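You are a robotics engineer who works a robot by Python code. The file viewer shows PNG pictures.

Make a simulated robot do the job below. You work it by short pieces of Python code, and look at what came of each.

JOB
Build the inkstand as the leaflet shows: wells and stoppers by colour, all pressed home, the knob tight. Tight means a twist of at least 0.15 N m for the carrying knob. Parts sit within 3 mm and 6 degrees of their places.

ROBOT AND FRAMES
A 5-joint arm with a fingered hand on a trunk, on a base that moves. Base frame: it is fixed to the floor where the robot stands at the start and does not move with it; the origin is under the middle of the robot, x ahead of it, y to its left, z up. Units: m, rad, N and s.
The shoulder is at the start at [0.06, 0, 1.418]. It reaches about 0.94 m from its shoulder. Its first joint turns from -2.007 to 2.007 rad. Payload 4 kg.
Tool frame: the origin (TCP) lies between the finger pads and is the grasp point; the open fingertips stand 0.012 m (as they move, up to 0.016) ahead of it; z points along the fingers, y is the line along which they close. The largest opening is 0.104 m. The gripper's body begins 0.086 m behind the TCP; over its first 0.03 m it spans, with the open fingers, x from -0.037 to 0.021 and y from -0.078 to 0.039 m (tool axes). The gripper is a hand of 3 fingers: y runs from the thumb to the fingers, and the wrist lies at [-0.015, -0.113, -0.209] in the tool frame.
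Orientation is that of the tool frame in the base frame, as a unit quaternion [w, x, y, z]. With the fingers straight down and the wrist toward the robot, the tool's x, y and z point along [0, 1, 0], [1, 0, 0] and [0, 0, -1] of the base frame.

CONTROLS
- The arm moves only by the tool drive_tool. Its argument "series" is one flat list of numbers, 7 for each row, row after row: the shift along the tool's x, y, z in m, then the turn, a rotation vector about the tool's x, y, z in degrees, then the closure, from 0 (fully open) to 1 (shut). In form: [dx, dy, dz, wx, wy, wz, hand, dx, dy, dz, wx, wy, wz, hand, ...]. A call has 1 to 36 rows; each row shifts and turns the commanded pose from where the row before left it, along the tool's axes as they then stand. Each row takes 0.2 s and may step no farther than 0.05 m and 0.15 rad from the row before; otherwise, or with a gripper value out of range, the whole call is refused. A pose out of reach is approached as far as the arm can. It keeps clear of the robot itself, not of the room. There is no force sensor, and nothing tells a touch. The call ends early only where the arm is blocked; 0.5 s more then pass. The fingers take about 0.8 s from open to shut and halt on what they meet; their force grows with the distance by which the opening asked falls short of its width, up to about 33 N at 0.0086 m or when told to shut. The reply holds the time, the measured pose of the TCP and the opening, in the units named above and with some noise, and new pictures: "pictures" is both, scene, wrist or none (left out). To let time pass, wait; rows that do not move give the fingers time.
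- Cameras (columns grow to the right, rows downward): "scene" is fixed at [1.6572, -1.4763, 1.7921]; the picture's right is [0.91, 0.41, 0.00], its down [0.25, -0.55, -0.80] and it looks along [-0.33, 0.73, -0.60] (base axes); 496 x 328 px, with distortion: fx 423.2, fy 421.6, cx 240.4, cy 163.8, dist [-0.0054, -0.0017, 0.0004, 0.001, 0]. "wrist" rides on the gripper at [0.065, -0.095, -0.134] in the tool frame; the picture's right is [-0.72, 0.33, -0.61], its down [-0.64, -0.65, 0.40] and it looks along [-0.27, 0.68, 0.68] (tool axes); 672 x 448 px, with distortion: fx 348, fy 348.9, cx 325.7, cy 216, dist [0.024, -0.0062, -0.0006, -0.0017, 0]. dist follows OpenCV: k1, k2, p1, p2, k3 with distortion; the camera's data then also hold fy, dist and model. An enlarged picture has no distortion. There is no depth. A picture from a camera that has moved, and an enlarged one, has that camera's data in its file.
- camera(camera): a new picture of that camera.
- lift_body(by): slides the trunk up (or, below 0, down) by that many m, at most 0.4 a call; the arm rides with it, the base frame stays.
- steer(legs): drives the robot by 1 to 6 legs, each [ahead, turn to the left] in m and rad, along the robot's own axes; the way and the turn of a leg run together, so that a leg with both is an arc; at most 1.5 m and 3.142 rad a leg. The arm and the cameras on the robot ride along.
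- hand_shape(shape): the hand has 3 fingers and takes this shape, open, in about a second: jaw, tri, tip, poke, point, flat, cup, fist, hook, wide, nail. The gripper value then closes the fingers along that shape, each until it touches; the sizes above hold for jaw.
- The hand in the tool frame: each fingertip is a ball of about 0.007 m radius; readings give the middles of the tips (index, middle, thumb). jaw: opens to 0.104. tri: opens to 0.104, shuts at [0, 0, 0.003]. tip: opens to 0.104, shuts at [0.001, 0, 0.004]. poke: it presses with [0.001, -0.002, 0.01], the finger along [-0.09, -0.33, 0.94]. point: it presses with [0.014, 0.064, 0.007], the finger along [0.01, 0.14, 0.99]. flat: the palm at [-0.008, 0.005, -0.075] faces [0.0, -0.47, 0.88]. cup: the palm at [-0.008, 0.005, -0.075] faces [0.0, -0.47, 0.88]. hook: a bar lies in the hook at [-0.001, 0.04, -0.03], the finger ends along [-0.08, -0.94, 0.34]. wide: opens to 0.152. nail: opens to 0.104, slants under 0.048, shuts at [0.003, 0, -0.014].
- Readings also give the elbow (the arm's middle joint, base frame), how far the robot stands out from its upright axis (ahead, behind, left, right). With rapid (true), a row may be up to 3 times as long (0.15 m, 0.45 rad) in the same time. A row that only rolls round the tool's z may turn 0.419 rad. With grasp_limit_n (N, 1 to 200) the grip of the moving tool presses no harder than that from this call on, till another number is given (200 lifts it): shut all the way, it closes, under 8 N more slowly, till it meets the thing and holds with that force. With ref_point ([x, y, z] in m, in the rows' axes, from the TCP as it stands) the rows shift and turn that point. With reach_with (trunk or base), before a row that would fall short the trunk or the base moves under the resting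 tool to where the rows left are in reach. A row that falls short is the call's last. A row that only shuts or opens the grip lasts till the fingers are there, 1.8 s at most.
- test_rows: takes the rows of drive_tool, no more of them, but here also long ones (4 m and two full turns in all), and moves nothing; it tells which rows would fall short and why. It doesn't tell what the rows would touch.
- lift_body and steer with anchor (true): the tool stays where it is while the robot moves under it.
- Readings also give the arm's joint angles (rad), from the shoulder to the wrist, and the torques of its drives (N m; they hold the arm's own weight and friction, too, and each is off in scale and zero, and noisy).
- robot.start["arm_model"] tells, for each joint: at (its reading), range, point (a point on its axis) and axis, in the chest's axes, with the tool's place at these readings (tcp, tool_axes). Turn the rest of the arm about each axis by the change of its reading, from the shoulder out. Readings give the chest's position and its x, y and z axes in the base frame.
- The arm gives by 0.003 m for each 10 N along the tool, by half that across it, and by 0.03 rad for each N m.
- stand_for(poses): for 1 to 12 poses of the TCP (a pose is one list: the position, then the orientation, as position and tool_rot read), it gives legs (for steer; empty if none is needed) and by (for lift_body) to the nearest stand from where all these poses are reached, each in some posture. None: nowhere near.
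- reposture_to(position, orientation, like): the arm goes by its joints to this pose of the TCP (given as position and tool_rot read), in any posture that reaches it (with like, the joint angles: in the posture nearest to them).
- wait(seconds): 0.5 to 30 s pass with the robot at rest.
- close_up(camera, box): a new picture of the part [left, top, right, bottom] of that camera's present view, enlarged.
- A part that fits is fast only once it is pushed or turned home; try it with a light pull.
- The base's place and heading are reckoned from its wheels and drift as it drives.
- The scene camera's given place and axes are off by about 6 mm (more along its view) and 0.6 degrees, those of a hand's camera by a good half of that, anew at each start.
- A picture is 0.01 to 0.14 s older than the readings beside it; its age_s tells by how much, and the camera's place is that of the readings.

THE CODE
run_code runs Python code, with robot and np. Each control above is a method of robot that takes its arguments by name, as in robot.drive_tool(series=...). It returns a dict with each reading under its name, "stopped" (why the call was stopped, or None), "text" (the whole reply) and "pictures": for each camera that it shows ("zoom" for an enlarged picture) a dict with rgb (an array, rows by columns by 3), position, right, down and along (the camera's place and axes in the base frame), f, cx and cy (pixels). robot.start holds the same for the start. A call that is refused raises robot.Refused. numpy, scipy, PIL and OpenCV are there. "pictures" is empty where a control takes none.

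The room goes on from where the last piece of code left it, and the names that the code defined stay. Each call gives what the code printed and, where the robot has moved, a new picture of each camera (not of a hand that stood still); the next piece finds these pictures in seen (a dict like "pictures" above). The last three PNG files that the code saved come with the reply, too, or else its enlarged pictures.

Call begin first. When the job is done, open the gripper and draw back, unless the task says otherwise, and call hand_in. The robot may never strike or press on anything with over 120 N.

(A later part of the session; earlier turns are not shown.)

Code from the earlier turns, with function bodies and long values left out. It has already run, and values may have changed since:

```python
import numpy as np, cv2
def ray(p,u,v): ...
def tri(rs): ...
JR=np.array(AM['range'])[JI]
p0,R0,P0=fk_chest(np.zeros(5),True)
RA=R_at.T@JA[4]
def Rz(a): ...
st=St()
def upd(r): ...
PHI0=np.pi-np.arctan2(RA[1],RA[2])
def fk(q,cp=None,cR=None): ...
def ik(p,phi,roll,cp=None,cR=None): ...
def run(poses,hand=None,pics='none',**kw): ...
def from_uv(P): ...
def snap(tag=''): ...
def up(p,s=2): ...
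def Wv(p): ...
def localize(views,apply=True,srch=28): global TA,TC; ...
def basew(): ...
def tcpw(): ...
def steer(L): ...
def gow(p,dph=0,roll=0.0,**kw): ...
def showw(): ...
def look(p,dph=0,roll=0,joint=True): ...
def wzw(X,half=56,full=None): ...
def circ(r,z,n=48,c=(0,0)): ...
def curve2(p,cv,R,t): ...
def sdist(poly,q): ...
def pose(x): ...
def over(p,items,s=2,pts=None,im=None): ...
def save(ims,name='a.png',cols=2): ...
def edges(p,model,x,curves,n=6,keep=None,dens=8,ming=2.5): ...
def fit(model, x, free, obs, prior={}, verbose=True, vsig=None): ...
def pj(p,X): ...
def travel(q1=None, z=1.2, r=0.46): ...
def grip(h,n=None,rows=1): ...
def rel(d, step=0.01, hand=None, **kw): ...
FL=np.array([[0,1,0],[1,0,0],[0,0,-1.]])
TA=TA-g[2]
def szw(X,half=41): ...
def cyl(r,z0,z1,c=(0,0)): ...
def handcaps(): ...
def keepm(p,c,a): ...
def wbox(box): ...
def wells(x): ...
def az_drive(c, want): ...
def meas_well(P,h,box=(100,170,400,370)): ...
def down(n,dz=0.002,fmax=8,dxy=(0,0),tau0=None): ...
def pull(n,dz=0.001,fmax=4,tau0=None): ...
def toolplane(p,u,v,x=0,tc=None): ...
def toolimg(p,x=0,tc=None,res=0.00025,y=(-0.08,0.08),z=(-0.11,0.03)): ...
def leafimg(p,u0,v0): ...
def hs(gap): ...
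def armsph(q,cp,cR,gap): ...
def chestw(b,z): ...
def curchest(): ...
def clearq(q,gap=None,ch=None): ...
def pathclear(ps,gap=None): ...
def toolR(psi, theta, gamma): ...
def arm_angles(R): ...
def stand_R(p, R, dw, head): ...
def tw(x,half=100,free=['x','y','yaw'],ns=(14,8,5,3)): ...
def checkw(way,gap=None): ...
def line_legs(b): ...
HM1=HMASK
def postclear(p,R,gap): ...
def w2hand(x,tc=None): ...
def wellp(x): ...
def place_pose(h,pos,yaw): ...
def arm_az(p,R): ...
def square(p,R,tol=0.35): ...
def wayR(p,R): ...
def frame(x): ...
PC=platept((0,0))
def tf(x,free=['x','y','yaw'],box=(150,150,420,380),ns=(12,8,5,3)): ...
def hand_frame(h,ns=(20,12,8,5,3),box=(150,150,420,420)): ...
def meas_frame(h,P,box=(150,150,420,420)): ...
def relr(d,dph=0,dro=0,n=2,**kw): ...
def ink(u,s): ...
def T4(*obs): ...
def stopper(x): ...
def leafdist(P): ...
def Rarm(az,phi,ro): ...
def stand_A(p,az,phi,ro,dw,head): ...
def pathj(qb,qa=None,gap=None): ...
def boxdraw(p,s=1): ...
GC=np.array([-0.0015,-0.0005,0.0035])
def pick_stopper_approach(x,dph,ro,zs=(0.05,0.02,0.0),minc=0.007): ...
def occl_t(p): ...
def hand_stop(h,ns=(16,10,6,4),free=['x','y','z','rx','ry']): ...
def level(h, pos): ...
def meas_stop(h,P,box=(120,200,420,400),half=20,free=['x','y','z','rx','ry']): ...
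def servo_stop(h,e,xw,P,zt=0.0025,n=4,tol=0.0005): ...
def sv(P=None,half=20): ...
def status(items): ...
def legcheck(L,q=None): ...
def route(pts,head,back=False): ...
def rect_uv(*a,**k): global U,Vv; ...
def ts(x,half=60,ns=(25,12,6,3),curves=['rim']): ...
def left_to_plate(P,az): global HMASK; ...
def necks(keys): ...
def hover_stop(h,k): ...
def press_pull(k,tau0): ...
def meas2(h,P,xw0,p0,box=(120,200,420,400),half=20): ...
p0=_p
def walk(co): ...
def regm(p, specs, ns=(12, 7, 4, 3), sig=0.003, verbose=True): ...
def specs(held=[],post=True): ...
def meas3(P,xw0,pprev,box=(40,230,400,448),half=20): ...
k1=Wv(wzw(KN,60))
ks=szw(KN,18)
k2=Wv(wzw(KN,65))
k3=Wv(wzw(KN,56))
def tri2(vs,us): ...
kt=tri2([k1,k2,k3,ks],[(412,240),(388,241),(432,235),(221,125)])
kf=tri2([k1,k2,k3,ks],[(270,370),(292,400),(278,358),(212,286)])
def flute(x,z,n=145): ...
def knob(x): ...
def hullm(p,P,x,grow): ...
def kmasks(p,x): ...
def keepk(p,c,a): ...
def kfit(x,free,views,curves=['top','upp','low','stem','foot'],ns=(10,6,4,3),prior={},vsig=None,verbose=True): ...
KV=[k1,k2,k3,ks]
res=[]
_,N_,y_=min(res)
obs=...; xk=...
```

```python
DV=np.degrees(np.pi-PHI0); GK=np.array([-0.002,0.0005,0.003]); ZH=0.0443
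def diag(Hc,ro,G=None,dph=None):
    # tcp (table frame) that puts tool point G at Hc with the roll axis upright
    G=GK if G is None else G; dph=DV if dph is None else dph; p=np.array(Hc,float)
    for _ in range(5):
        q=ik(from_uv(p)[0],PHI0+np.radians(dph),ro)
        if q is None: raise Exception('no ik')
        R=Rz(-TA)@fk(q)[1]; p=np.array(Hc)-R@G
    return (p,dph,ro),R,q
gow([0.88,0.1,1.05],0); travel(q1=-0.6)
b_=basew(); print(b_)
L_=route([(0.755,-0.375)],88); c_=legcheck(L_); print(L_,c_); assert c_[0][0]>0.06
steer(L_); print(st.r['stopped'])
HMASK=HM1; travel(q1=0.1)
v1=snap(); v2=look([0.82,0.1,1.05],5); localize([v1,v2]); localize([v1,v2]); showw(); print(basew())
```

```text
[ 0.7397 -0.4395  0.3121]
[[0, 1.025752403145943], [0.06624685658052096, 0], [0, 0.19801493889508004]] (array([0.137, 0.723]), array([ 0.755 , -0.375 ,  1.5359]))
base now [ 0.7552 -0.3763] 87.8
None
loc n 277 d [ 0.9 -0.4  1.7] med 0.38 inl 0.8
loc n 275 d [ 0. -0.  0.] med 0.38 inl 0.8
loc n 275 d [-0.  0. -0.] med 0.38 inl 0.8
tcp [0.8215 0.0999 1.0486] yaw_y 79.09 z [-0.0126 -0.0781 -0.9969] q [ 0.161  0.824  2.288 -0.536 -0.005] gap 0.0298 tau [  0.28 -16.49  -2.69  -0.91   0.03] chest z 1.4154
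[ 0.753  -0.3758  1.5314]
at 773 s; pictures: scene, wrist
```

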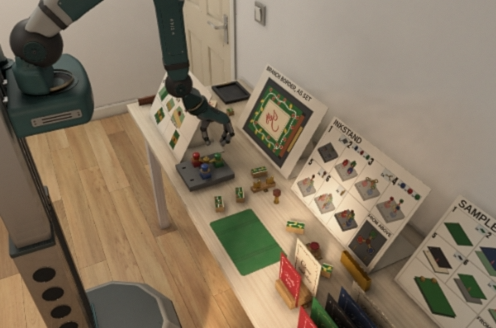

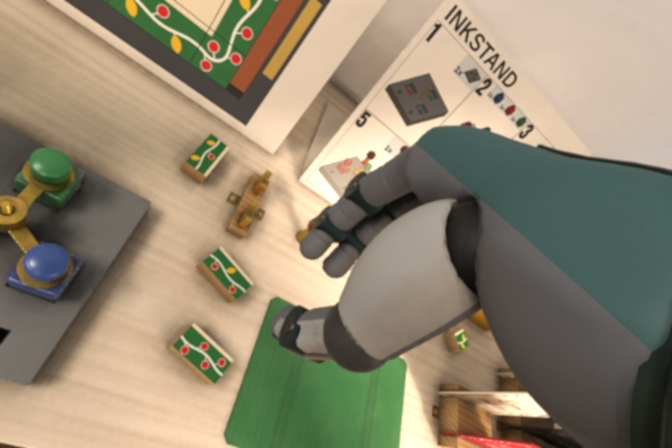

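```python
upd(robot.lift_body(by=-0.10)) if False else None
gow([0.84,0.1,1.12],5); upd(robot.lift_body(by=-0.11)); showw()
Hk=np.array([xk['x'],xk['y'],xk['z']+ZH]); Hp=np.array([PC[0],PC[1],0.867+ZH])
for ro in (-2.9,-2.5):
    wy,R,q=diag(Hk,ro); print('pick',ro,q,clearq(q,0.046))
for ro in np.arange(-2.9,2.95,0.4):
    wy,R,q=diag(Hp,ro); P,r=armsph(q,*curchest(),0.046); print('%.1f'%ro,q.round(2),np.round(clearq(q,0.046),3),'low z %.3f'%(P[:,2]-r).min())
```

```text
tcp [0.8405 0.1008 1.0089] yaw_y 76.57 z [-0.0191 -0.0848 -0.9962] q [ 0.204  0.586  2.356 -0.36  -0.002] gap 0.0299 tau [  0.48 -14.38  -4.4   -1.04   0.1 ] chest z 1.3063
pick -2.9 [ 0.2044  1.329   1.1929  0.6196 -2.9   ] (np.float64(0.07082908000036572), 0, np.float64(0.016089638789837823))
pick -2.5 [ 0.1863  1.3545  1.1316  0.6555 -2.5   ] (np.float64(0.07628208671397144), 0, np.float64(0.016088614229619935))
-2.9 [-0.29  0.91  1.98  0.25 -2.9 ] [ 0.076 20.     0.081] low z 0.884
-2.5 [-0.32  0.92  1.95  0.27 -2.5 ] [ 0.062 24.     0.081] low z 0.884
-2.1 [-0.33  0.94  1.9   0.3  -2.1 ] [ 0.04  26.     0.081] low z 0.884
-1.7 [-0.33  0.96  1.84  0.34 -1.7 ] [ 0.022 27.     0.081] low z 0.884
-1.3 [-0.32  0.98  1.79  0.38 -1.3 ] [ 0.008 29.     0.081] low z 0.884
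-0.9 [-0.29  0.99  1.74  0.41 -0.9 ] [ 0.01  19.     0.081] low z 0.884
-0.5 [-0.26  1.    1.72  0.42 -0.5 ] [ 0.032 30.     0.081] low z 0.884
-0.1 [-0.22  1.    1.72  0.42 -0.1 ] [ 0.057 32.     0.081] low z 0.884
0.3 [-0.19  0.99  1.75  0.4   0.3 ] [ 0.044 49.     0.081] low z 0.884
0.7 [-0.17  0.97  1.8   0.37  0.7 ] [ 0.032 49.     0.081] low z 0.884
1.1 [-0.16  0.95  1.85  0.33  1.1 ] [ 0.043 49.     0.081] low z 0.884
1.5 [-0.16  0.94  1.91  0.3   1.5 ] [0.061 0.    0.081] low z 0.884
1.9 [-0.18  0.92  1.96  0.26  1.9 ] [0.062 0.    0.081] low z 0.884
2.3 [-0.2   0.91  1.99  0.24  2.3 ] [0.067 0.    0.081] low z 0.884
2.7 [-0.24  0.91  2.    0.23  2.7 ] [0.073 2.    0.081] low z 0.884
at 777 s; pictures: scene, wrist
```

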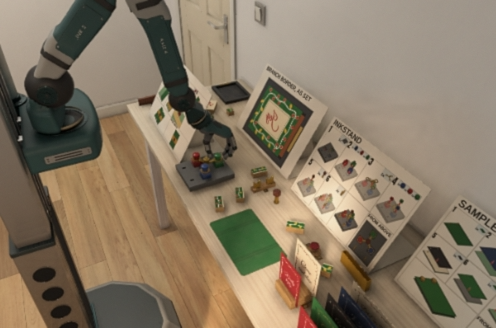

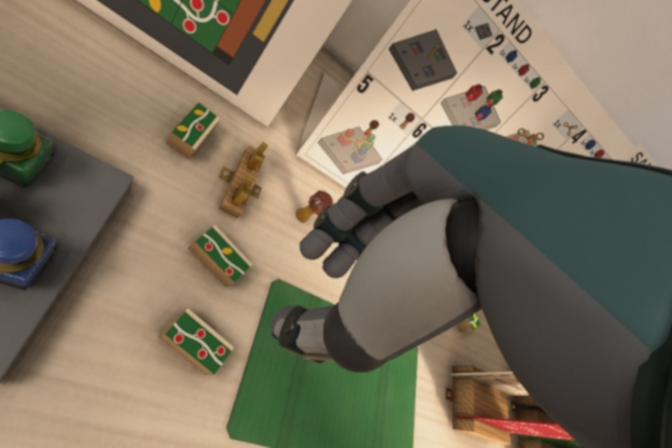

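```python
grip(0.45); grip(0.55); print(st.gap)
RO=-2.9
wy,R,q=diag(Hk,RO); app=-R[:,2]; print(app)
ps,cl=checkw([([0.92,0.14,1.0],DV,0),([0.92,0.14,1.0],DV,RO),(wy[0]+app*0.03+[0,0,0.045],DV,RO)]); assert cl[0]>0.03 
run(ps); upd(robot.wait(seconds=0.5)); showw()
def tk(x,free=['x','y','yaw'],half=60,ns=(22,12,6,3),scene=False):
    z=Wv(wzw([x['x'],x['y'],x['z']+0.033],half)); z['m']=occl_t(z); x,obs=kfit(x,free,[z],ns=ns); return x,z
xk,z_=tk(xk); s_=szw(Hk+[0,0,0.02],35); s_['off']=np.array([0.0009,-0.0002,0.0016])
save([over(z_,[(knob,xk)],1),over(s_,[(knob,xk)],1)])
```

```text
0.0439
[-0.2777 -0.5338  0.7986]
clear [0.1195 0.0858]
tcp [0.9141 0.257  0.9172] yaw_y -117.36 z [ 0.2765  0.535  -0.7983] q [ 0.197  1.126  1.389  0.627 -2.896] gap 0.0465 tau [ -0.23 -23.01  -6.78  -0.1    0.02] chest z 1.3046
x=919.40(0.02) y=274.74(0.02) yaw=14.61(0.37) | n 277 med mm 0.04
at 789 s; pictures: scene, wrist, a.png
```

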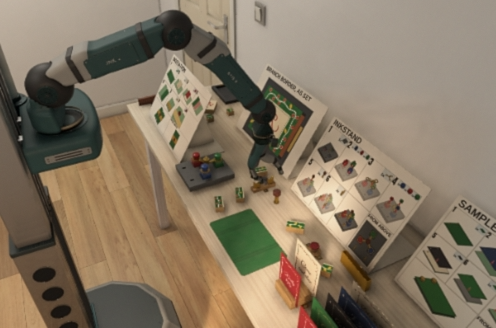

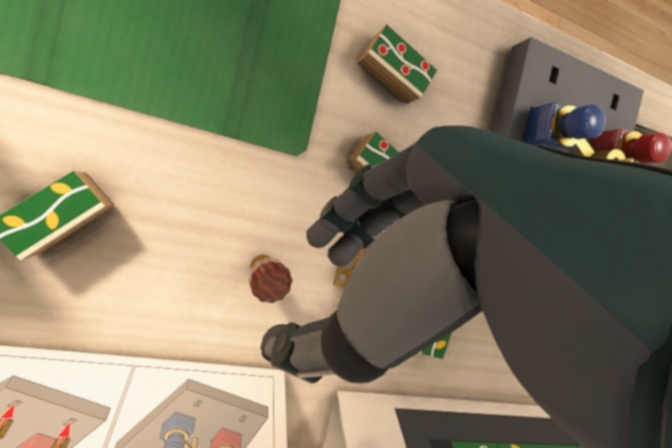

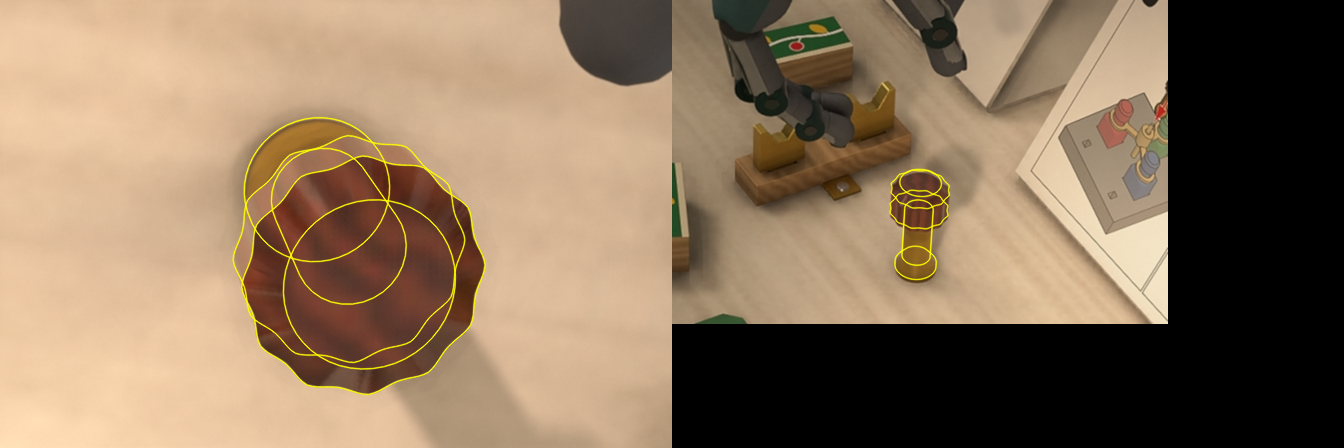

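```python
def koff(x):
    p,R=tcpw(); return R.T@(np.array([x['x'],x['y'],x['z']+ZH])-p)-GK
for d_ in (0.03,0.014):
    wy,R,q=diag([xk['x'],xk['y'],xk['z']+ZH],RO); rel(wy[0]+app*d_-tcpw()[0],0.008); upd(robot.wait(seconds=0.5))
    xk,z_=tk(xk); print('tool off mm',(koff(xk)*1000).round(1),st.tau)
x3,_=kfit(xk,['x','y','z','yaw'],[z_],ns=(4,3))
s_=szw(Hk+[0,0,0.0],20); s_['off']=np.array([0.0009,-0.0002,0.0016])
save([over(z_,[(knob,xk)],1),over(s_,[(knob,xk)],1)])
```

```text
x=919.70(0.02) y=274.04(0.02) yaw=14.71(0.40) | n 297 med mm 0.1
tool off mm [ 0.8 -0.9 31.1] [  0.16 -22.73  -6.59  -0.01  -0.03]
x=918.72(0.02) y=275.13(0.02) yaw=14.51(0.35) | n 323 med mm 0.05
tool off mm [-1.6 -0.1 13.1] [ -0.26 -22.98  -6.53  -0.09   0.05]
x=918.54(0.05) y=275.28(0.05) z=801.26(0.20) yaw=14.65(0.35) | n 324 med mm 0.03
at 792 s; pictures: scene, wrist, a.png
```

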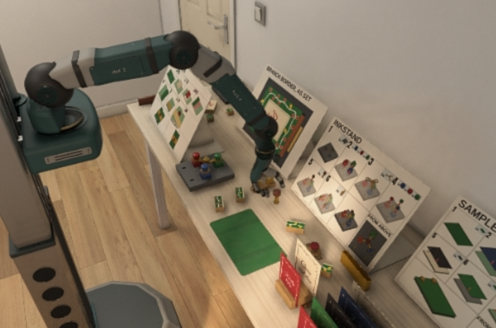

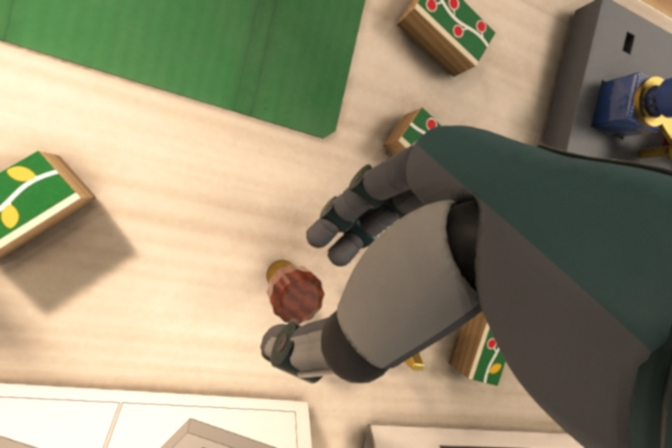

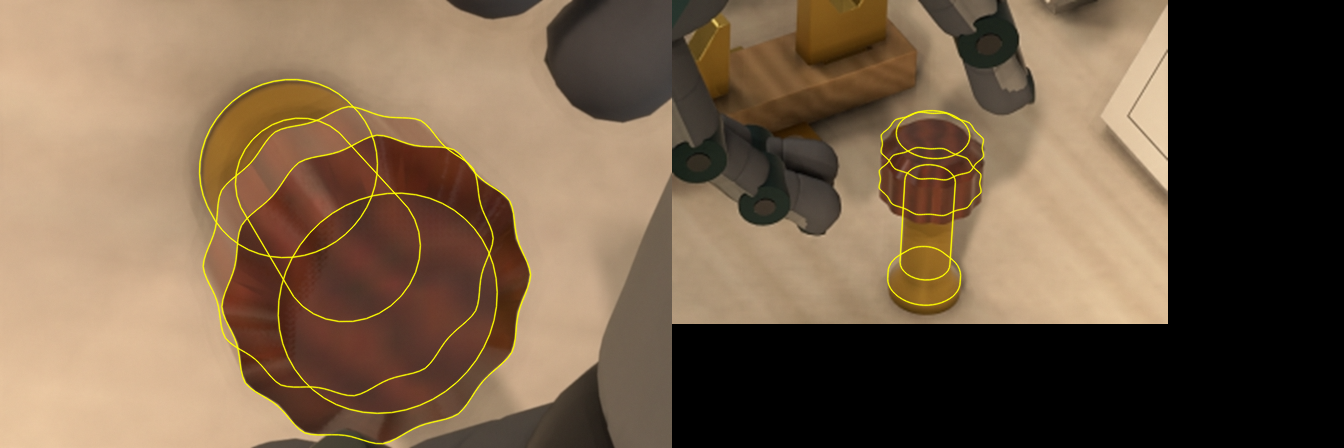

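```python
xk=x3
for it in range(3):
    o_=koff(xk); 
    if it and np.abs(o_).max()<0.0009: break
    rel(tcpw()[1]@o_*(1 if it==0 else 0.8),0.005); upd(robot.wait(seconds=0.5)); xk,z_=tk(xk,['x','y','z','yaw']); print('tool off mm',(koff(xk)*1000).round(1),st.tau)
grip(0.62); upd(robot.wait(seconds=0.5)); print(st.gap,st.tips); xk,z_=tk(xk,['x','y','z','yaw']); print('tool off mm',(koff(xk)*1000).round(1),st.tau)
s_=szw(Hk+[0,0,-0.005],14); s_['off']=np.array([0.0009,-0.0002,0.0016])
save([over(z_,[(knob,xk)],1),up(s_,2)])
```

```text
x=919.40(0.05) y=274.93(0.04) z=799.93(0.16) yaw=14.56(0.30) | n 394 med mm 0.03
tool off mm [2.9 1.8 2.8] [  0.42 -23.51  -7.05  -0.06  -0.08]
x=919.88(0.06) y=274.56(0.04) z=801.97(0.21) yaw=14.71(0.33) | n 320 med mm 0.03
tool off mm [-0.7 -2.  -2.6] [  0.06 -23.08  -7.36   0.     0.05]
x=919.90(0.05) y=275.16(0.04) z=801.23(0.16) yaw=14.67(0.31) | n 382 med mm 0.03
tool off mm [1.1 0.5 0.6] [  0.1  -23.3   -6.97  -0.02  -0.03]
0.0395 [[ 0.0061  0.027   0.0036]
 [-0.0109  0.0274  0.0039]
 [ 0.0004 -0.029   0.0032]]
x=919.82(0.05) y=275.09(0.04) z=801.25(0.17) yaw=14.63(0.32) | n 362 med mm 0.03
tool off mm [1.  0.6 0.5] [  0.32 -23.04  -6.58  -0.01  -0.01]
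at 798 s; pictures: scene, wrist, a.png
```

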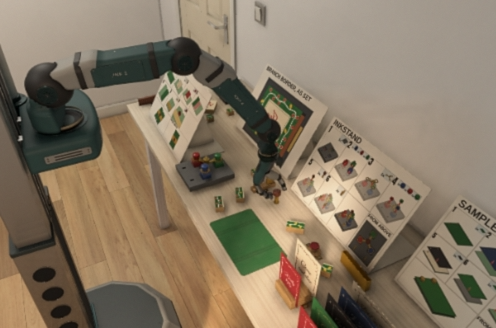

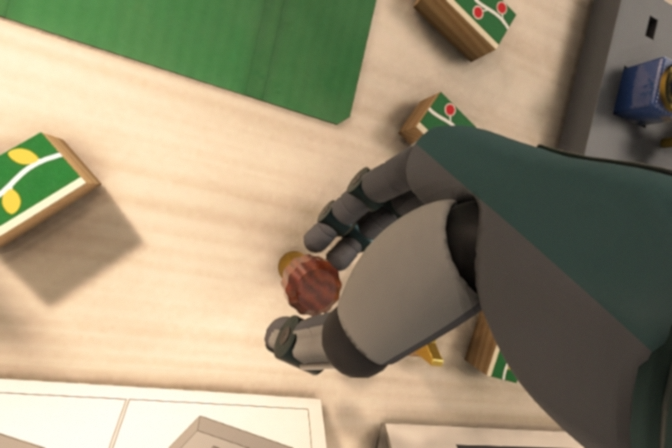

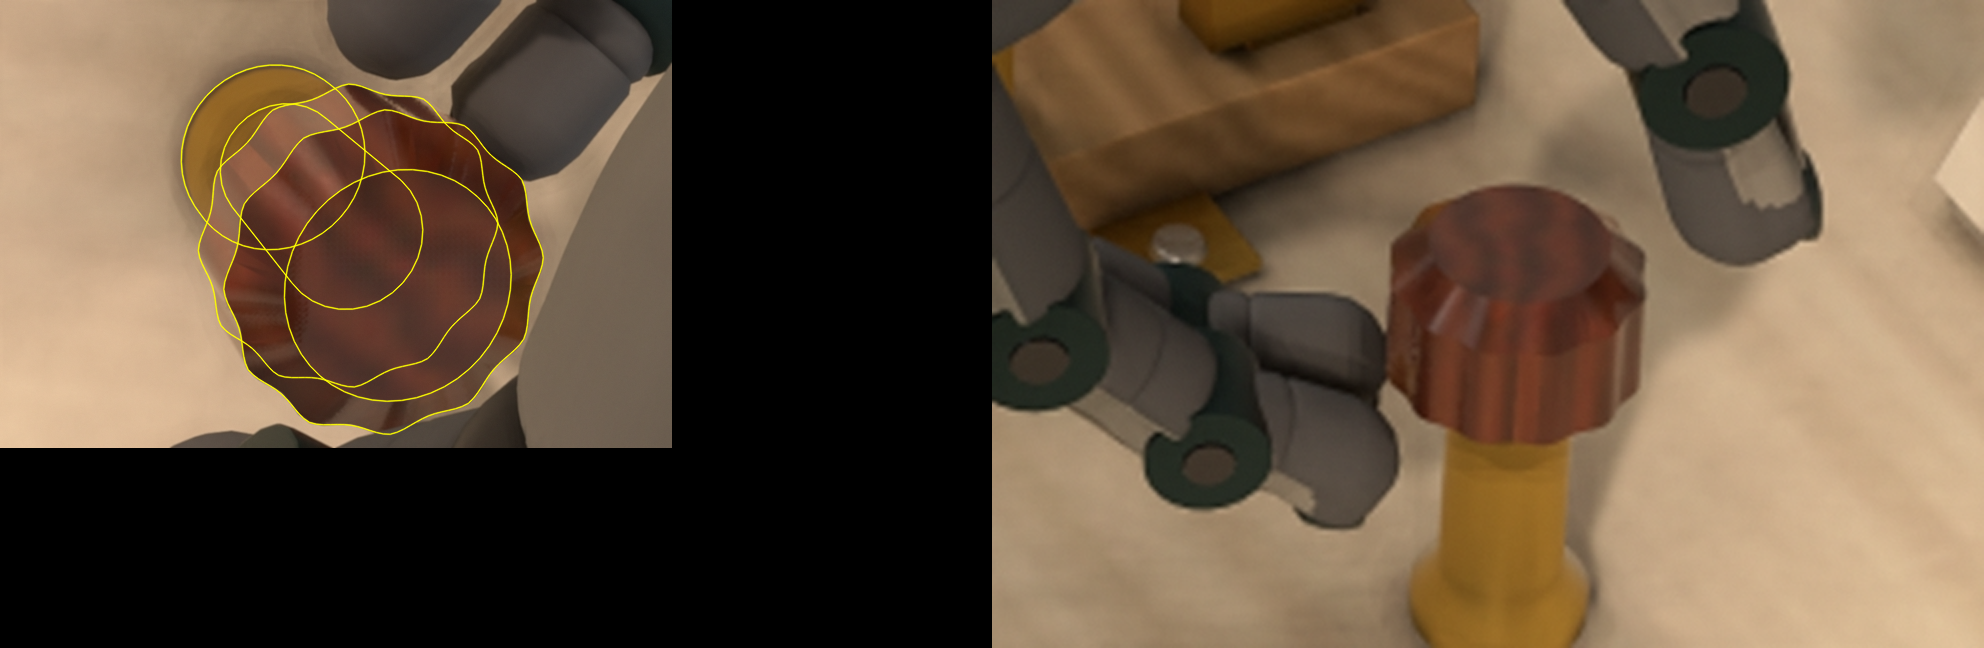

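```python
KF=['x','y','z','yaw','rx','ry']; ims=[]
def tk6(x,ns=(16,9,5,3)):
    z=Wv(wzw([x['x'],x['y'],x['z']+0.033],60)); z['m']=occl_t(z); x,obs=kfit(x,KF,[z],ns=ns,prior=dict(rx=0.1,ry=0.1,z=0.003)); return x,z
for h_ in (0.66,0.70,1.0):
    grip(h_,5); upd(robot.wait(seconds=0.5)); xk,z_=tk6(xk); print(h_,st.gap,st.tips.ravel(),'off',(koff(xk)*1000).round(1))
    if max(abs(xk['rx']),abs(xk['ry']))>0.12: break
s_=szw(Hk+[0,0,-0.015],14); s_['off']=np.array([0.0009,-0.0002,0.0016])
save([over(z_,[(knob,xk)],1),up(s_,2)])
```

```text
x=919.78(0.08) y=275.22(0.08) z=801.32(0.20) yaw=14.67(0.34) rx=0.16(0.10) ry=0.07(0.08) | n 345 med mm 0.02
0.66 0.037 [ 0.0061  0.0249  0.0045 -0.0113  0.0261  0.0045  0.0004 -0.0262  0.0032] off [0.9 0.4 0.5]
x=919.85(0.08) y=275.27(0.09) z=801.42(0.23) yaw=14.86(0.35) rx=-0.14(0.10) ry=0.38(0.08) | n 318 med mm 0.03
0.7 0.0321 [ 0.0063  0.0229  0.0039 -0.0111  0.0233  0.004  -0.0004 -0.0241  0.0032] off [1.  0.2 0.5]
x=920.40(0.20) y=274.99(0.18) z=804.77(0.96) yaw=31.31(0.95) rx=-0.14(0.15) ry=0.22(0.16) | n 103 med mm 0.11
1.0 0.0243 [ 0.006   0.0177  0.0036 -0.011   0.0185  0.0043  0.0004 -0.0187  0.0029] off [ 1.6 -1.6 -2.1]
at 802 s; pictures: scene, wrist, a.png
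```

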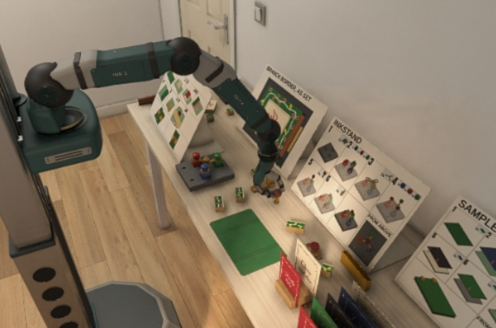

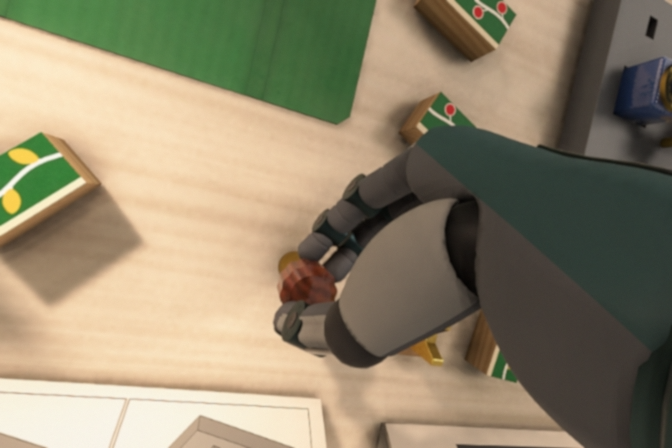

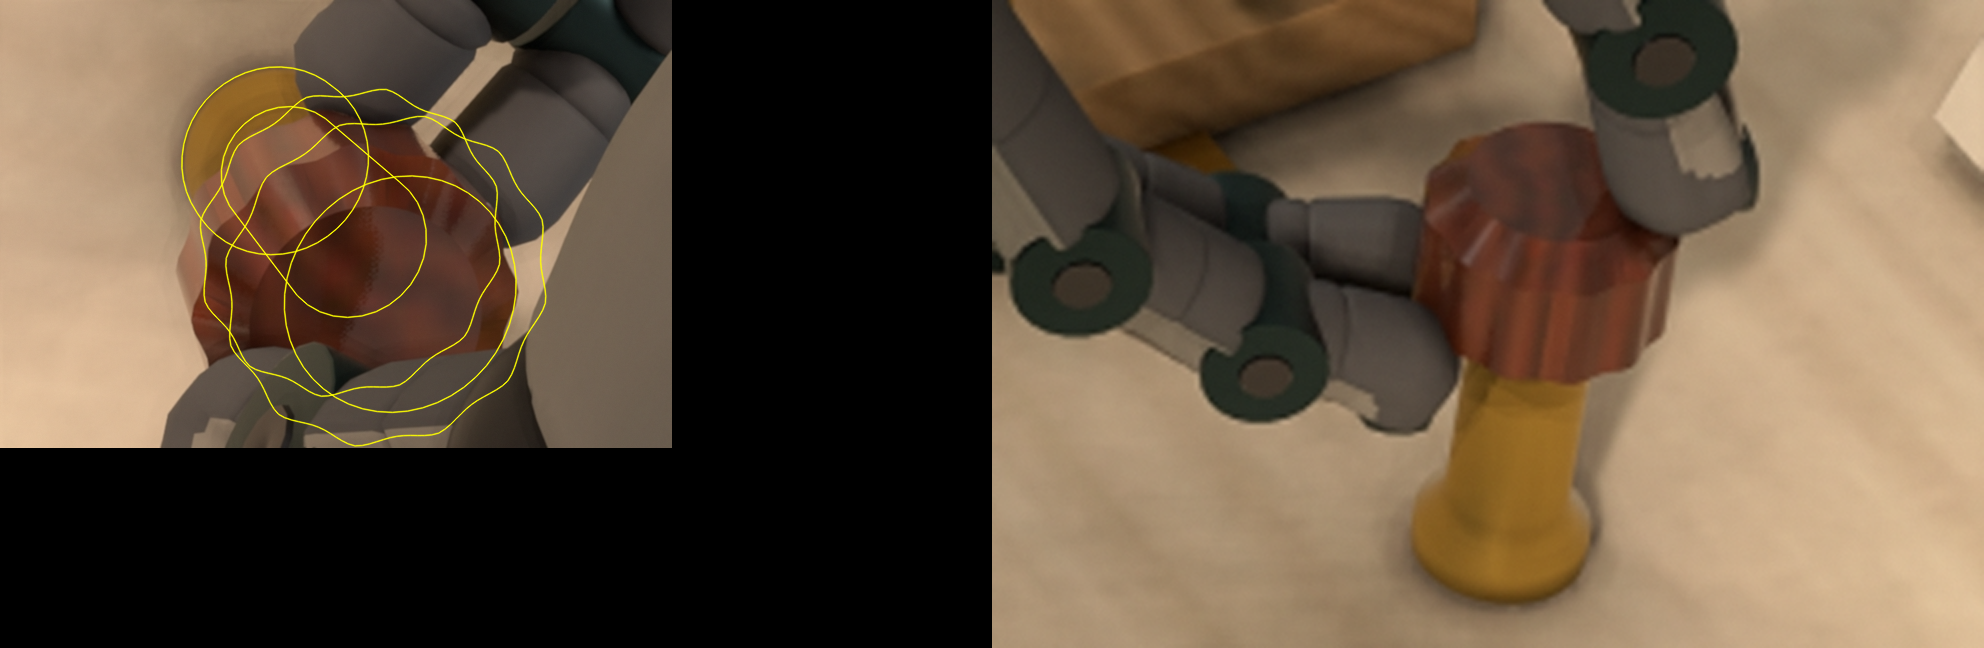

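```python
def handm(p,grow=2):
    # grey/teal hand pixels vs. reddish knob: mask by colour
    im=cv2.GaussianBlur(p['rgb'].astype('f4'),(0,0),1.2); r,g,b=im[...,0],im[...,1],im[...,2]
    m=((r-b)<0.16*r+2).astype(np.uint8)*255; m=cv2.morphologyEx(m,cv2.MORPH_OPEN,np.ones((5,5),np.uint8))
    return cv2.dilate(m,np.ones((2*grow+1,)*2,np.uint8))
z_['m']=occl_t(z_)|handm(z_,5); s_['m']=handm(s_,4); s_['ns']=0.8; s_['sig']=0.15
xg=dict(xk,x=0.91985,y=0.27527,z=0.8021,yaw=np.radians(14.8),rx=np.radians(-1.5),ry=np.radians(4))
xg,obs=kfit(xg,KF,[z_],ns=(25,14,8,5,3),prior=dict(z=0.001,x=0.002,y=0.002))
s_['off']=s_['off']+np.array([0.9209,0.2732,0.802])-np.array([0.91985,0.27527,0.8014])
xg2,obs=kfit(xg,KF,[z_,s_],ns=(10,6,4,3),vsig=0.001)
save([over(z_,[(knob,xg2)],1,np.vstack([o[2] for o in obs if o[0] is z_])),over(s_,[(knob,xg2)],2,np.vstack([o[2] for o in obs if o[0] is s_]))])
```

```text
x=919.83(0.11) y=275.30(0.11) z=802.06(0.40) yaw=14.66(0.42) rx=-3.39(0.11) ry=2.45(0.09) | n 225 med mm 0.03
x=920.48(0.83) y=274.47(0.76) z=801.66(0.89) yaw=14.70(0.39) rx=-3.43(0.09) ry=2.39(0.08) | n 360 med mm 0.04
  offs [[0.7, -0.8, -0.2], [-0.6, 0.8, 0.3]]
at 802 s; pictures: a.png
```

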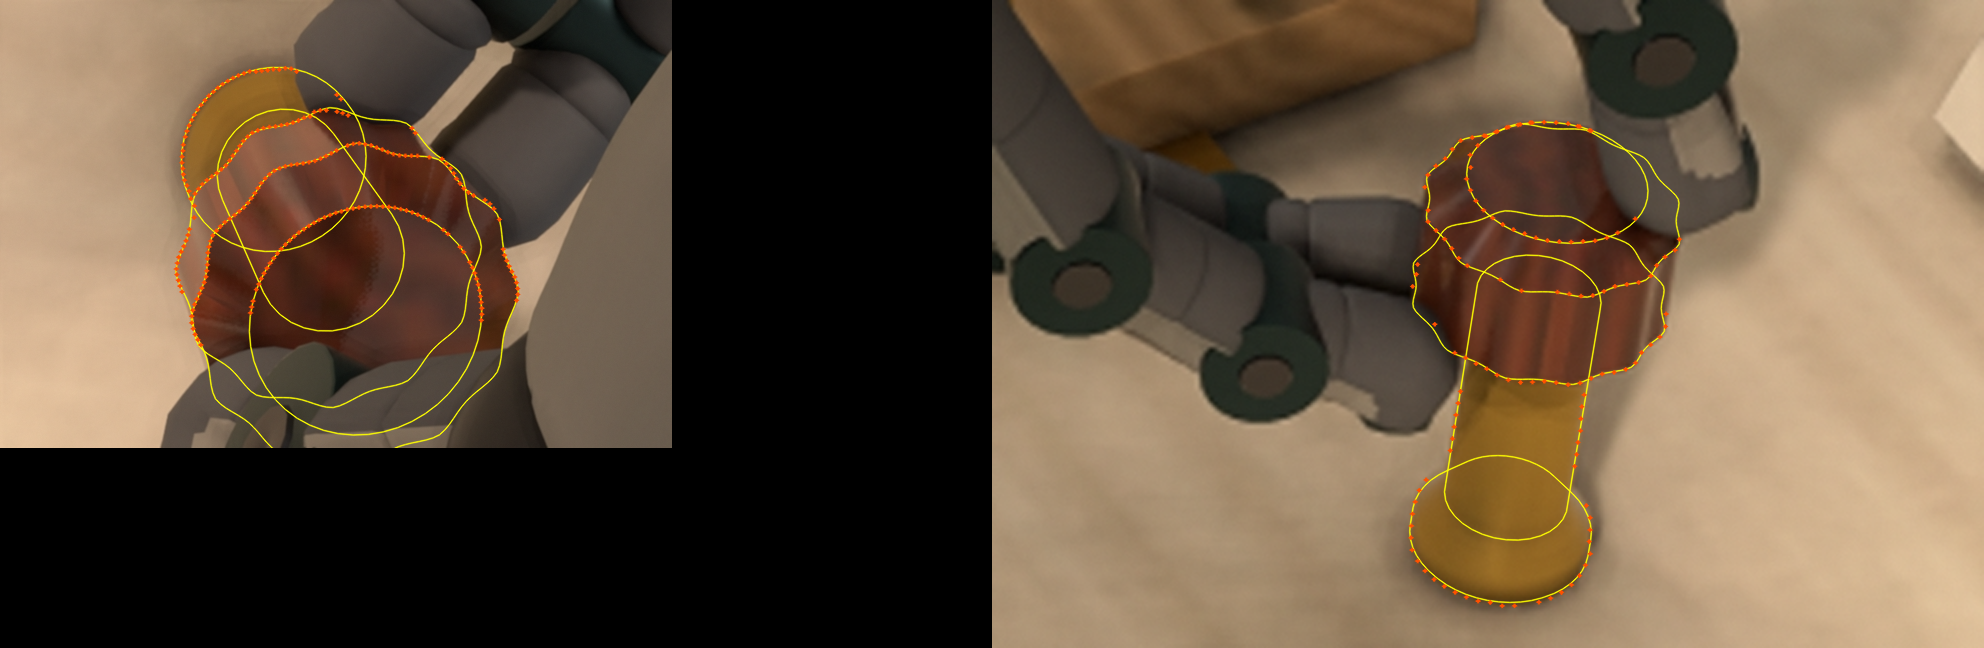

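```python
def khead(x):
    R,t=pose(x); return t+R@[0,0,ZH]
p_,R_=tcpw(); GK=R_.T@(khead(xg)-p_); print('GK',GK*1000)
def koff(x):
    p,R=tcpw(); return R.T@(khead(x)-p)-GK
def tk6(x,ns=(16,9,5,3),half=60):
    z=Wv(wzw(pose(x)[1]+pose(x)[0]@[0,0,0.033],half)); z['m']=occl_t(z)|handm(z,5); x,obs=kfit(x,KF,[z],ns=ns,prior=dict(rx=0.1,ry=0.1,z=0.002)); z['obs']=obs; return x,z
grip(0.73,5); grip(0.69,5); grip(0.64,5); upd(robot.wait(seconds=0.6))
xk,z_=tk6(dict(xg,rx=0,ry=0,z=0.8014)); print(st.gap,'off',(koff(xk)*1000).round(1))
for it in range(4):
    o_=koff(xk)
    if np.abs(o_).max()<0.0007: break
    rel(tcpw()[1]@o_*(0.8 if it==0 else 0.6),0.005); upd(robot.wait(seconds=0.5)); xk,z_=tk6(xk); print('tool off mm',(koff(xk)*1000).round(1))
save([over(z_,[(knob,xk)],1)])
```

```text
GK [-0.5962 -1.9921  5.0721]
x=919.81(0.08) y=275.26(0.08) z=801.31(0.21) yaw=14.59(0.35) rx=0.13(0.09) ry=0.07(0.08) | n 332 med mm 0.03
0.0366 off [-0.4  3.  -1.6]
x=919.72(0.09) y=274.85(0.09) z=801.85(0.29) yaw=14.69(0.37) rx=0.02(0.09) ry=0.07(0.08) | n 287 med mm 0.03
tool off mm [-0.7  0.7 -1.5]
x=919.74(0.08) y=274.84(0.09) z=801.88(0.28) yaw=14.68(0.37) rx=0.02(0.09) ry=0.08(0.08) | n 289 med mm 0.03
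tool off mm [-0.7  0.7 -1.5]
x=920.61(0.08) y=274.92(0.09) z=801.41(0.26) yaw=14.66(0.35) rx=0.04(0.09) ry=0.03(0.08) | n 304 med mm 0.03
tool off mm [0.2 0.3 1.4]
x=918.90(0.08) y=273.88(0.08) z=801.55(0.22) yaw=14.64(0.35) rx=0.09(0.09) ry=0.04(0.08) | n 323 med mm 0.03
tool off mm [ 0.3  1.7 -0.8]
at 808 s; pictures: scene, wrist, a.png
```

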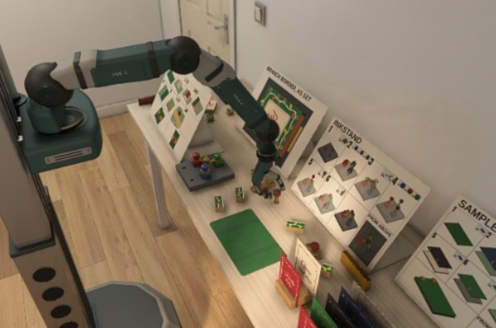

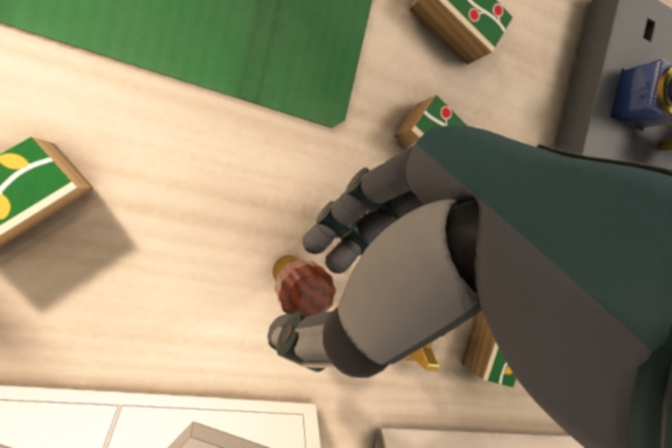

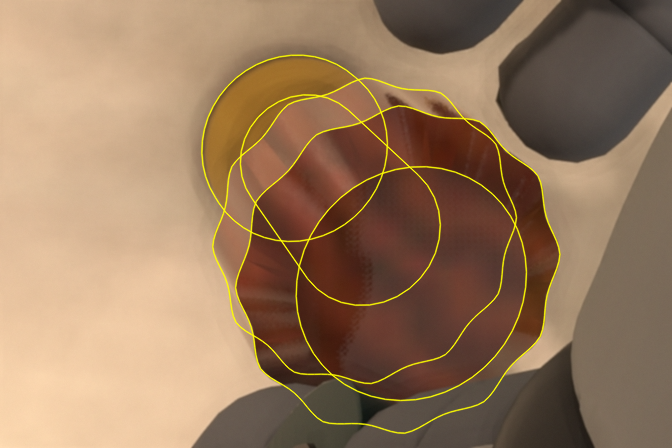

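```python
for it in range(10):
    w_=tcpw()[1]@koff(xk); print('world off',(w_*1000).round(1))
    if np.hypot(*w_[:2])<0.0007 and abs(w_[2])<0.0013: break
    rel(w_*0.7,0.005); upd(robot.wait(seconds=0.5)); xk,z_=tk6(xk,ns=(20,10,5,3))
if np.hypot(*w_[:2])<0.0009:
    for h_ in (0.69,0.73,1.0):
        grip(h_,5); upd(robot.wait(seconds=0.5)); xk,z_=tk6(xk,ns=(22,12,6,3)); print(h_,st.gap,'off',(koff(xk)*1000).round(1))
s_=szw(Hk+[0,0,-0.015],14)
save([over(z_,[(knob,xk)],1),up(s_,2)])
```

```text
world off [-0.5 -1.7 -0.4]
x=920.76(0.14) y=275.84(0.14) z=800.97(0.72) yaw=18.09(1.02) rx=2.29(0.12) ry=-3.11(0.16) | n 107 med mm 0.1
world off [-0.9  0.9 -0.9]
x=919.08(0.10) y=276.15(0.10) z=802.15(0.38) yaw=14.60(0.38) rx=0.12(0.10) ry=0.01(0.09) | n 263 med mm 0.03
world off [-0.4  2.5  0.4]
x=919.22(0.08) y=274.45(0.09) z=801.86(0.24) yaw=14.49(0.36) rx=0.03(0.09) ry=-0.04(0.08) | n 302 med mm 0.03
world off [ 0.8 -0.7  0.2]
x=918.58(0.09) y=274.81(0.09) z=802.84(0.36) yaw=14.61(0.38) rx=0.05(0.10) ry=0.09(0.08) | n 269 med mm 0.03
world off [-0.9  0.4  2.5]
x=921.43(0.12) y=274.94(0.14) z=805.96(0.60) yaw=7.00(0.88) rx=1.40(0.14) ry=-1.24(0.14) | n 103 med mm 0.08
world off [ 2.  -1.3  4.5]
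x=918.82(0.09) y=274.95(0.09) z=801.65(0.29) yaw=14.64(0.36) rx=0.09(0.09) ry=0.07(0.08) | n 287 med mm 0.03
world off [-1.1  1.2 -4.3]
x=919.92(0.08) y=274.40(0.09) z=801.36(0.21) yaw=14.63(0.34) rx=0.19(0.10) ry=0.04(0.08) | n 318 med mm 0.03
world off [ 2.9  0.1 -1.9]
x=919.57(0.08) y=275.03(0.09) z=801.46(0.28) yaw=14.67(0.37) rx=0.09(0.09) ry=0.09(0.08) | n 285 med mm 0.03
world off [-1.7 -0.4  0.1]
x=918.77(0.09) y=274.21(0.09) z=802.64(0.31) yaw=14.60(0.36) rx=0.15(0.09) ry=0.10(0.08) | n 286 med mm 0.03
world off [-2.1 -0.3  0.5]
x=919.51(0.08) y=273.70(0.09) z=801.43(0.27) yaw=14.55(0.35) rx=0.09(0.10) ry=-0.08(0.08) | n 297 med mm 0.03
at 818 s; pictures: scene, wrist, a.png
```

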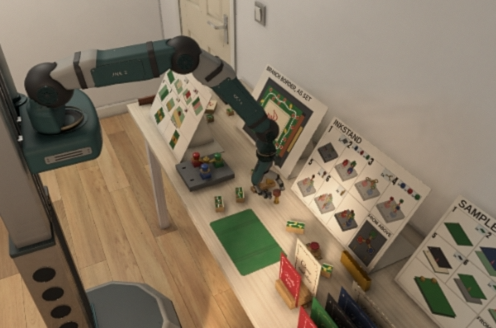

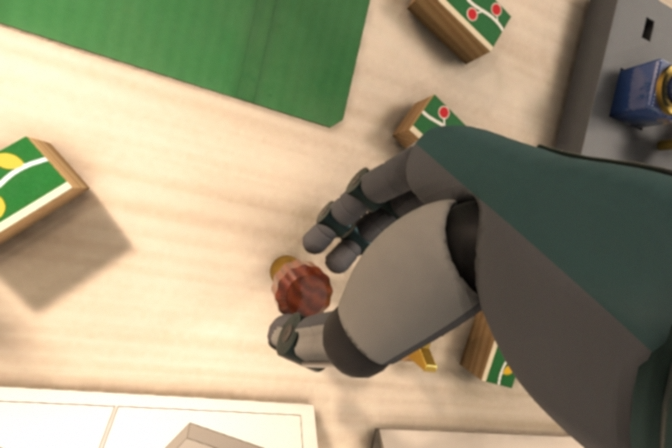

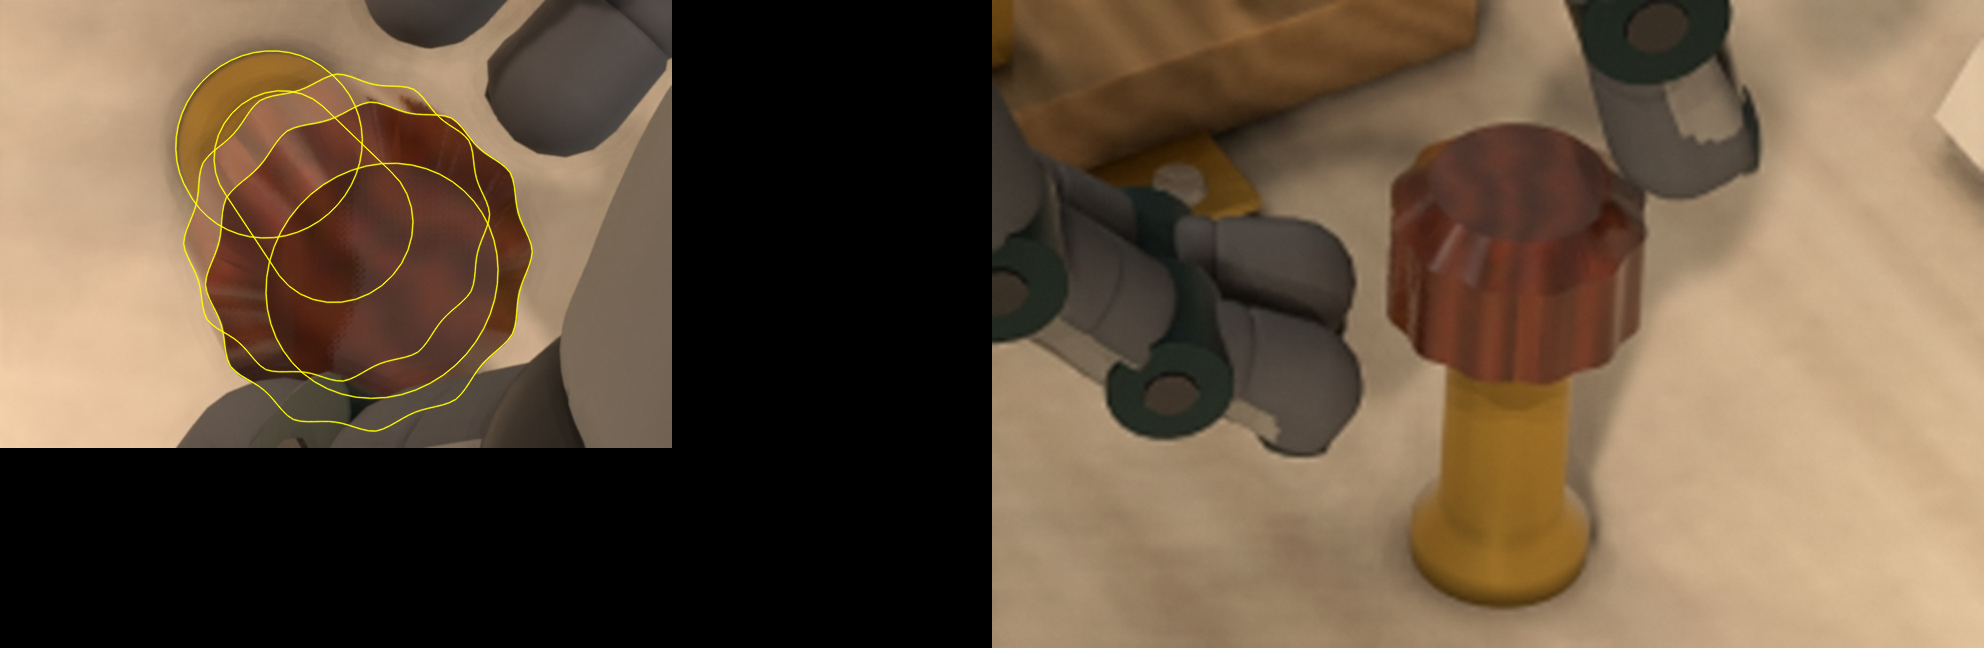

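```python
def tks(x):
    z=Wv(wzw(pose(x)[1]+[0,0,0.033],60)); z['m']=occl_t(z)|handm(z,5); best=None
    for dx,dy in ((0,0),(1.5,0),(-1.5,0),(0,1.5),(0,-1.5)):
        x_,o_=kfit(dict(x,x=x['x']+dx/1e3,y=x['y']+dy/1e3,rx=0,ry=0,z=0.8016,yaw=np.radians(14.65)),['x','y'],[z],ns=(20,10,5),verbose=False)
        if best is None or kfit.cost<best[0]: best=(kfit.cost,x_)
        if kfit.cost<0.11: break
    x,obs=kfit(best[1],KF,[z],ns=(5,3),prior=dict(rx=0.1,ry=0.1,z=0.002)); return x,z
xk,z_=tks(xk)
for it in range(10):
    w_=tcpw()[1]@koff(xk); print('world off',(w_*1000).round(1),'tcp',(tcpw()[0]*1000).round(1))
    if np.hypot(*w_[:2])<0.0009 and abs(w_[2])<0.0014: break
    rel(w_*0.6,0.005); upd(robot.wait(seconds=0.5)); xk,z_=tks(xk)
w_=tcpw()[1]@koff(xk)
if np.hypot(*w_[:2])<0.0009:
    for h_ in (0.69,0.73,1.0):
        grip(h_,5); upd(robot.wait(seconds=0.5)); xk,z_=tk6(xk,ns=(16,9,5,3)); print(h_,st.gap,'off',(koff(xk)*1000).round(1))
s_=szw(Hk+[0,0,-0.015],14)
save([over(z_,[(knob,xk)],1),up(s_,2)])
```

```text
x=919.50(0.08) y=273.69(0.09) z=801.41(0.27) yaw=14.53(0.35) rx=0.08(0.09) ry=-0.08(0.08) | n 295 med mm 0.03
world off [1.5 0.5 0.7] tcp [916.4 268.7 847.9]
x=919.55(0.08) y=273.69(0.09) z=801.30(0.26) yaw=14.55(0.35) rx=0.06(0.09) ry=-0.07(0.08) | n 301 med mm 0.03
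world off [1.6 0.6 0.6] tcp [916.3 268.6 847.9]
x=919.93(0.08) y=273.74(0.08) z=803.04(0.20) yaw=14.59(0.35) rx=0.10(0.09) ry=0.11(0.08) | n 334 med mm 0.02
world off [-0.2 -2.2  0.1] tcp [918.6 271.5 850.1]
x=919.67(0.08) y=275.99(0.09) z=801.39(0.27) yaw=14.57(0.36) rx=0.17(0.09) ry=0.09(0.08) | n 296 med mm 0.03
world off [ 0.2  1.6 -1.3] tcp [918.  269.9 849.8]
x=918.42(0.09) y=273.56(0.09) z=801.99(0.29) yaw=14.59(0.36) rx=0.01(0.09) ry=0.02(0.08) | n 290 med mm 0.03
world off [-0.9 -0.4  0.2] tcp [917.8 269.5 848.9]
x=918.41(0.09) y=273.56(0.09) z=801.99(0.29) yaw=14.61(0.36) rx=0.01(0.09) ry=0.02(0.08) | n 290 med mm 0.03
world off [-0.9 -0.4  0.2] tcp [917.8 269.5 848.9]
x=918.40(0.09) y=273.56(0.09) z=801.97(0.29) yaw=14.63(0.36) rx=0.01(0.09) ry=0.02(0.08) | n 288 med mm 0.03
world off [-0.9 -0.4  0.2] tcp [917.8 269.5 848.9]
x=920.58(0.08) y=274.37(0.09) z=802.11(0.22) yaw=14.59(0.34) rx=0.12(0.10) ry=-0.00(0.08) | n 317 med mm 0.03
world off [ 2.4  0.4 -0.5] tcp [916.6 269.4 849.8]
x=919.60(0.09) y=275.29(0.09) z=801.21(0.29) yaw=14.57(0.36) rx=0.02(0.09) ry=0.05(0.08) | n 289 med mm 0.03
world off [ 0.6  1.2 -0.3] tcp [917.4 269.6 848.7]
x=920.61(0.08) y=273.76(0.09) z=801.07(0.19) yaw=14.60(0.34) rx=0.09(0.10) ry=0.04(0.08) | n 339 med mm 0.03
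world off [ 1.  -1.5 -0.7] tcp [918.  270.8 848.9]
x=920.37(0.08) y=274.67(0.09) z=801.41(0.25) yaw=14.58(0.36) rx=0.08(0.09) ry=0.12(0.08) | n 304 med mm 0.03
x=920.27(0.08) y=274.53(0.09) z=801.44(0.27) yaw=14.60(0.37) rx=0.09(0.10) ry=0.12(0.08) | n 288 med mm 0.03
0.69 0.0332 off [0.1 0.4 0.8]
x=920.20(0.09) y=274.45(0.09) z=801.47(0.28) yaw=14.59(0.37) rx=0.11(0.09) ry=0.12(0.08) | n 294 med mm 0.03
0.73 0.0273 off [0.1 0.4 0.8]
x=920.27(0.09) y=274.00(0.09) z=801.52(0.33) yaw=13.27(0.39) rx=-0.15(0.09) ry=-0.02(0.08) | n 263 med mm 0.03
1.0 0.0207 off [0.2 0.7 0.6]
at 832 s; pictures: scene, wrist, a.png
```

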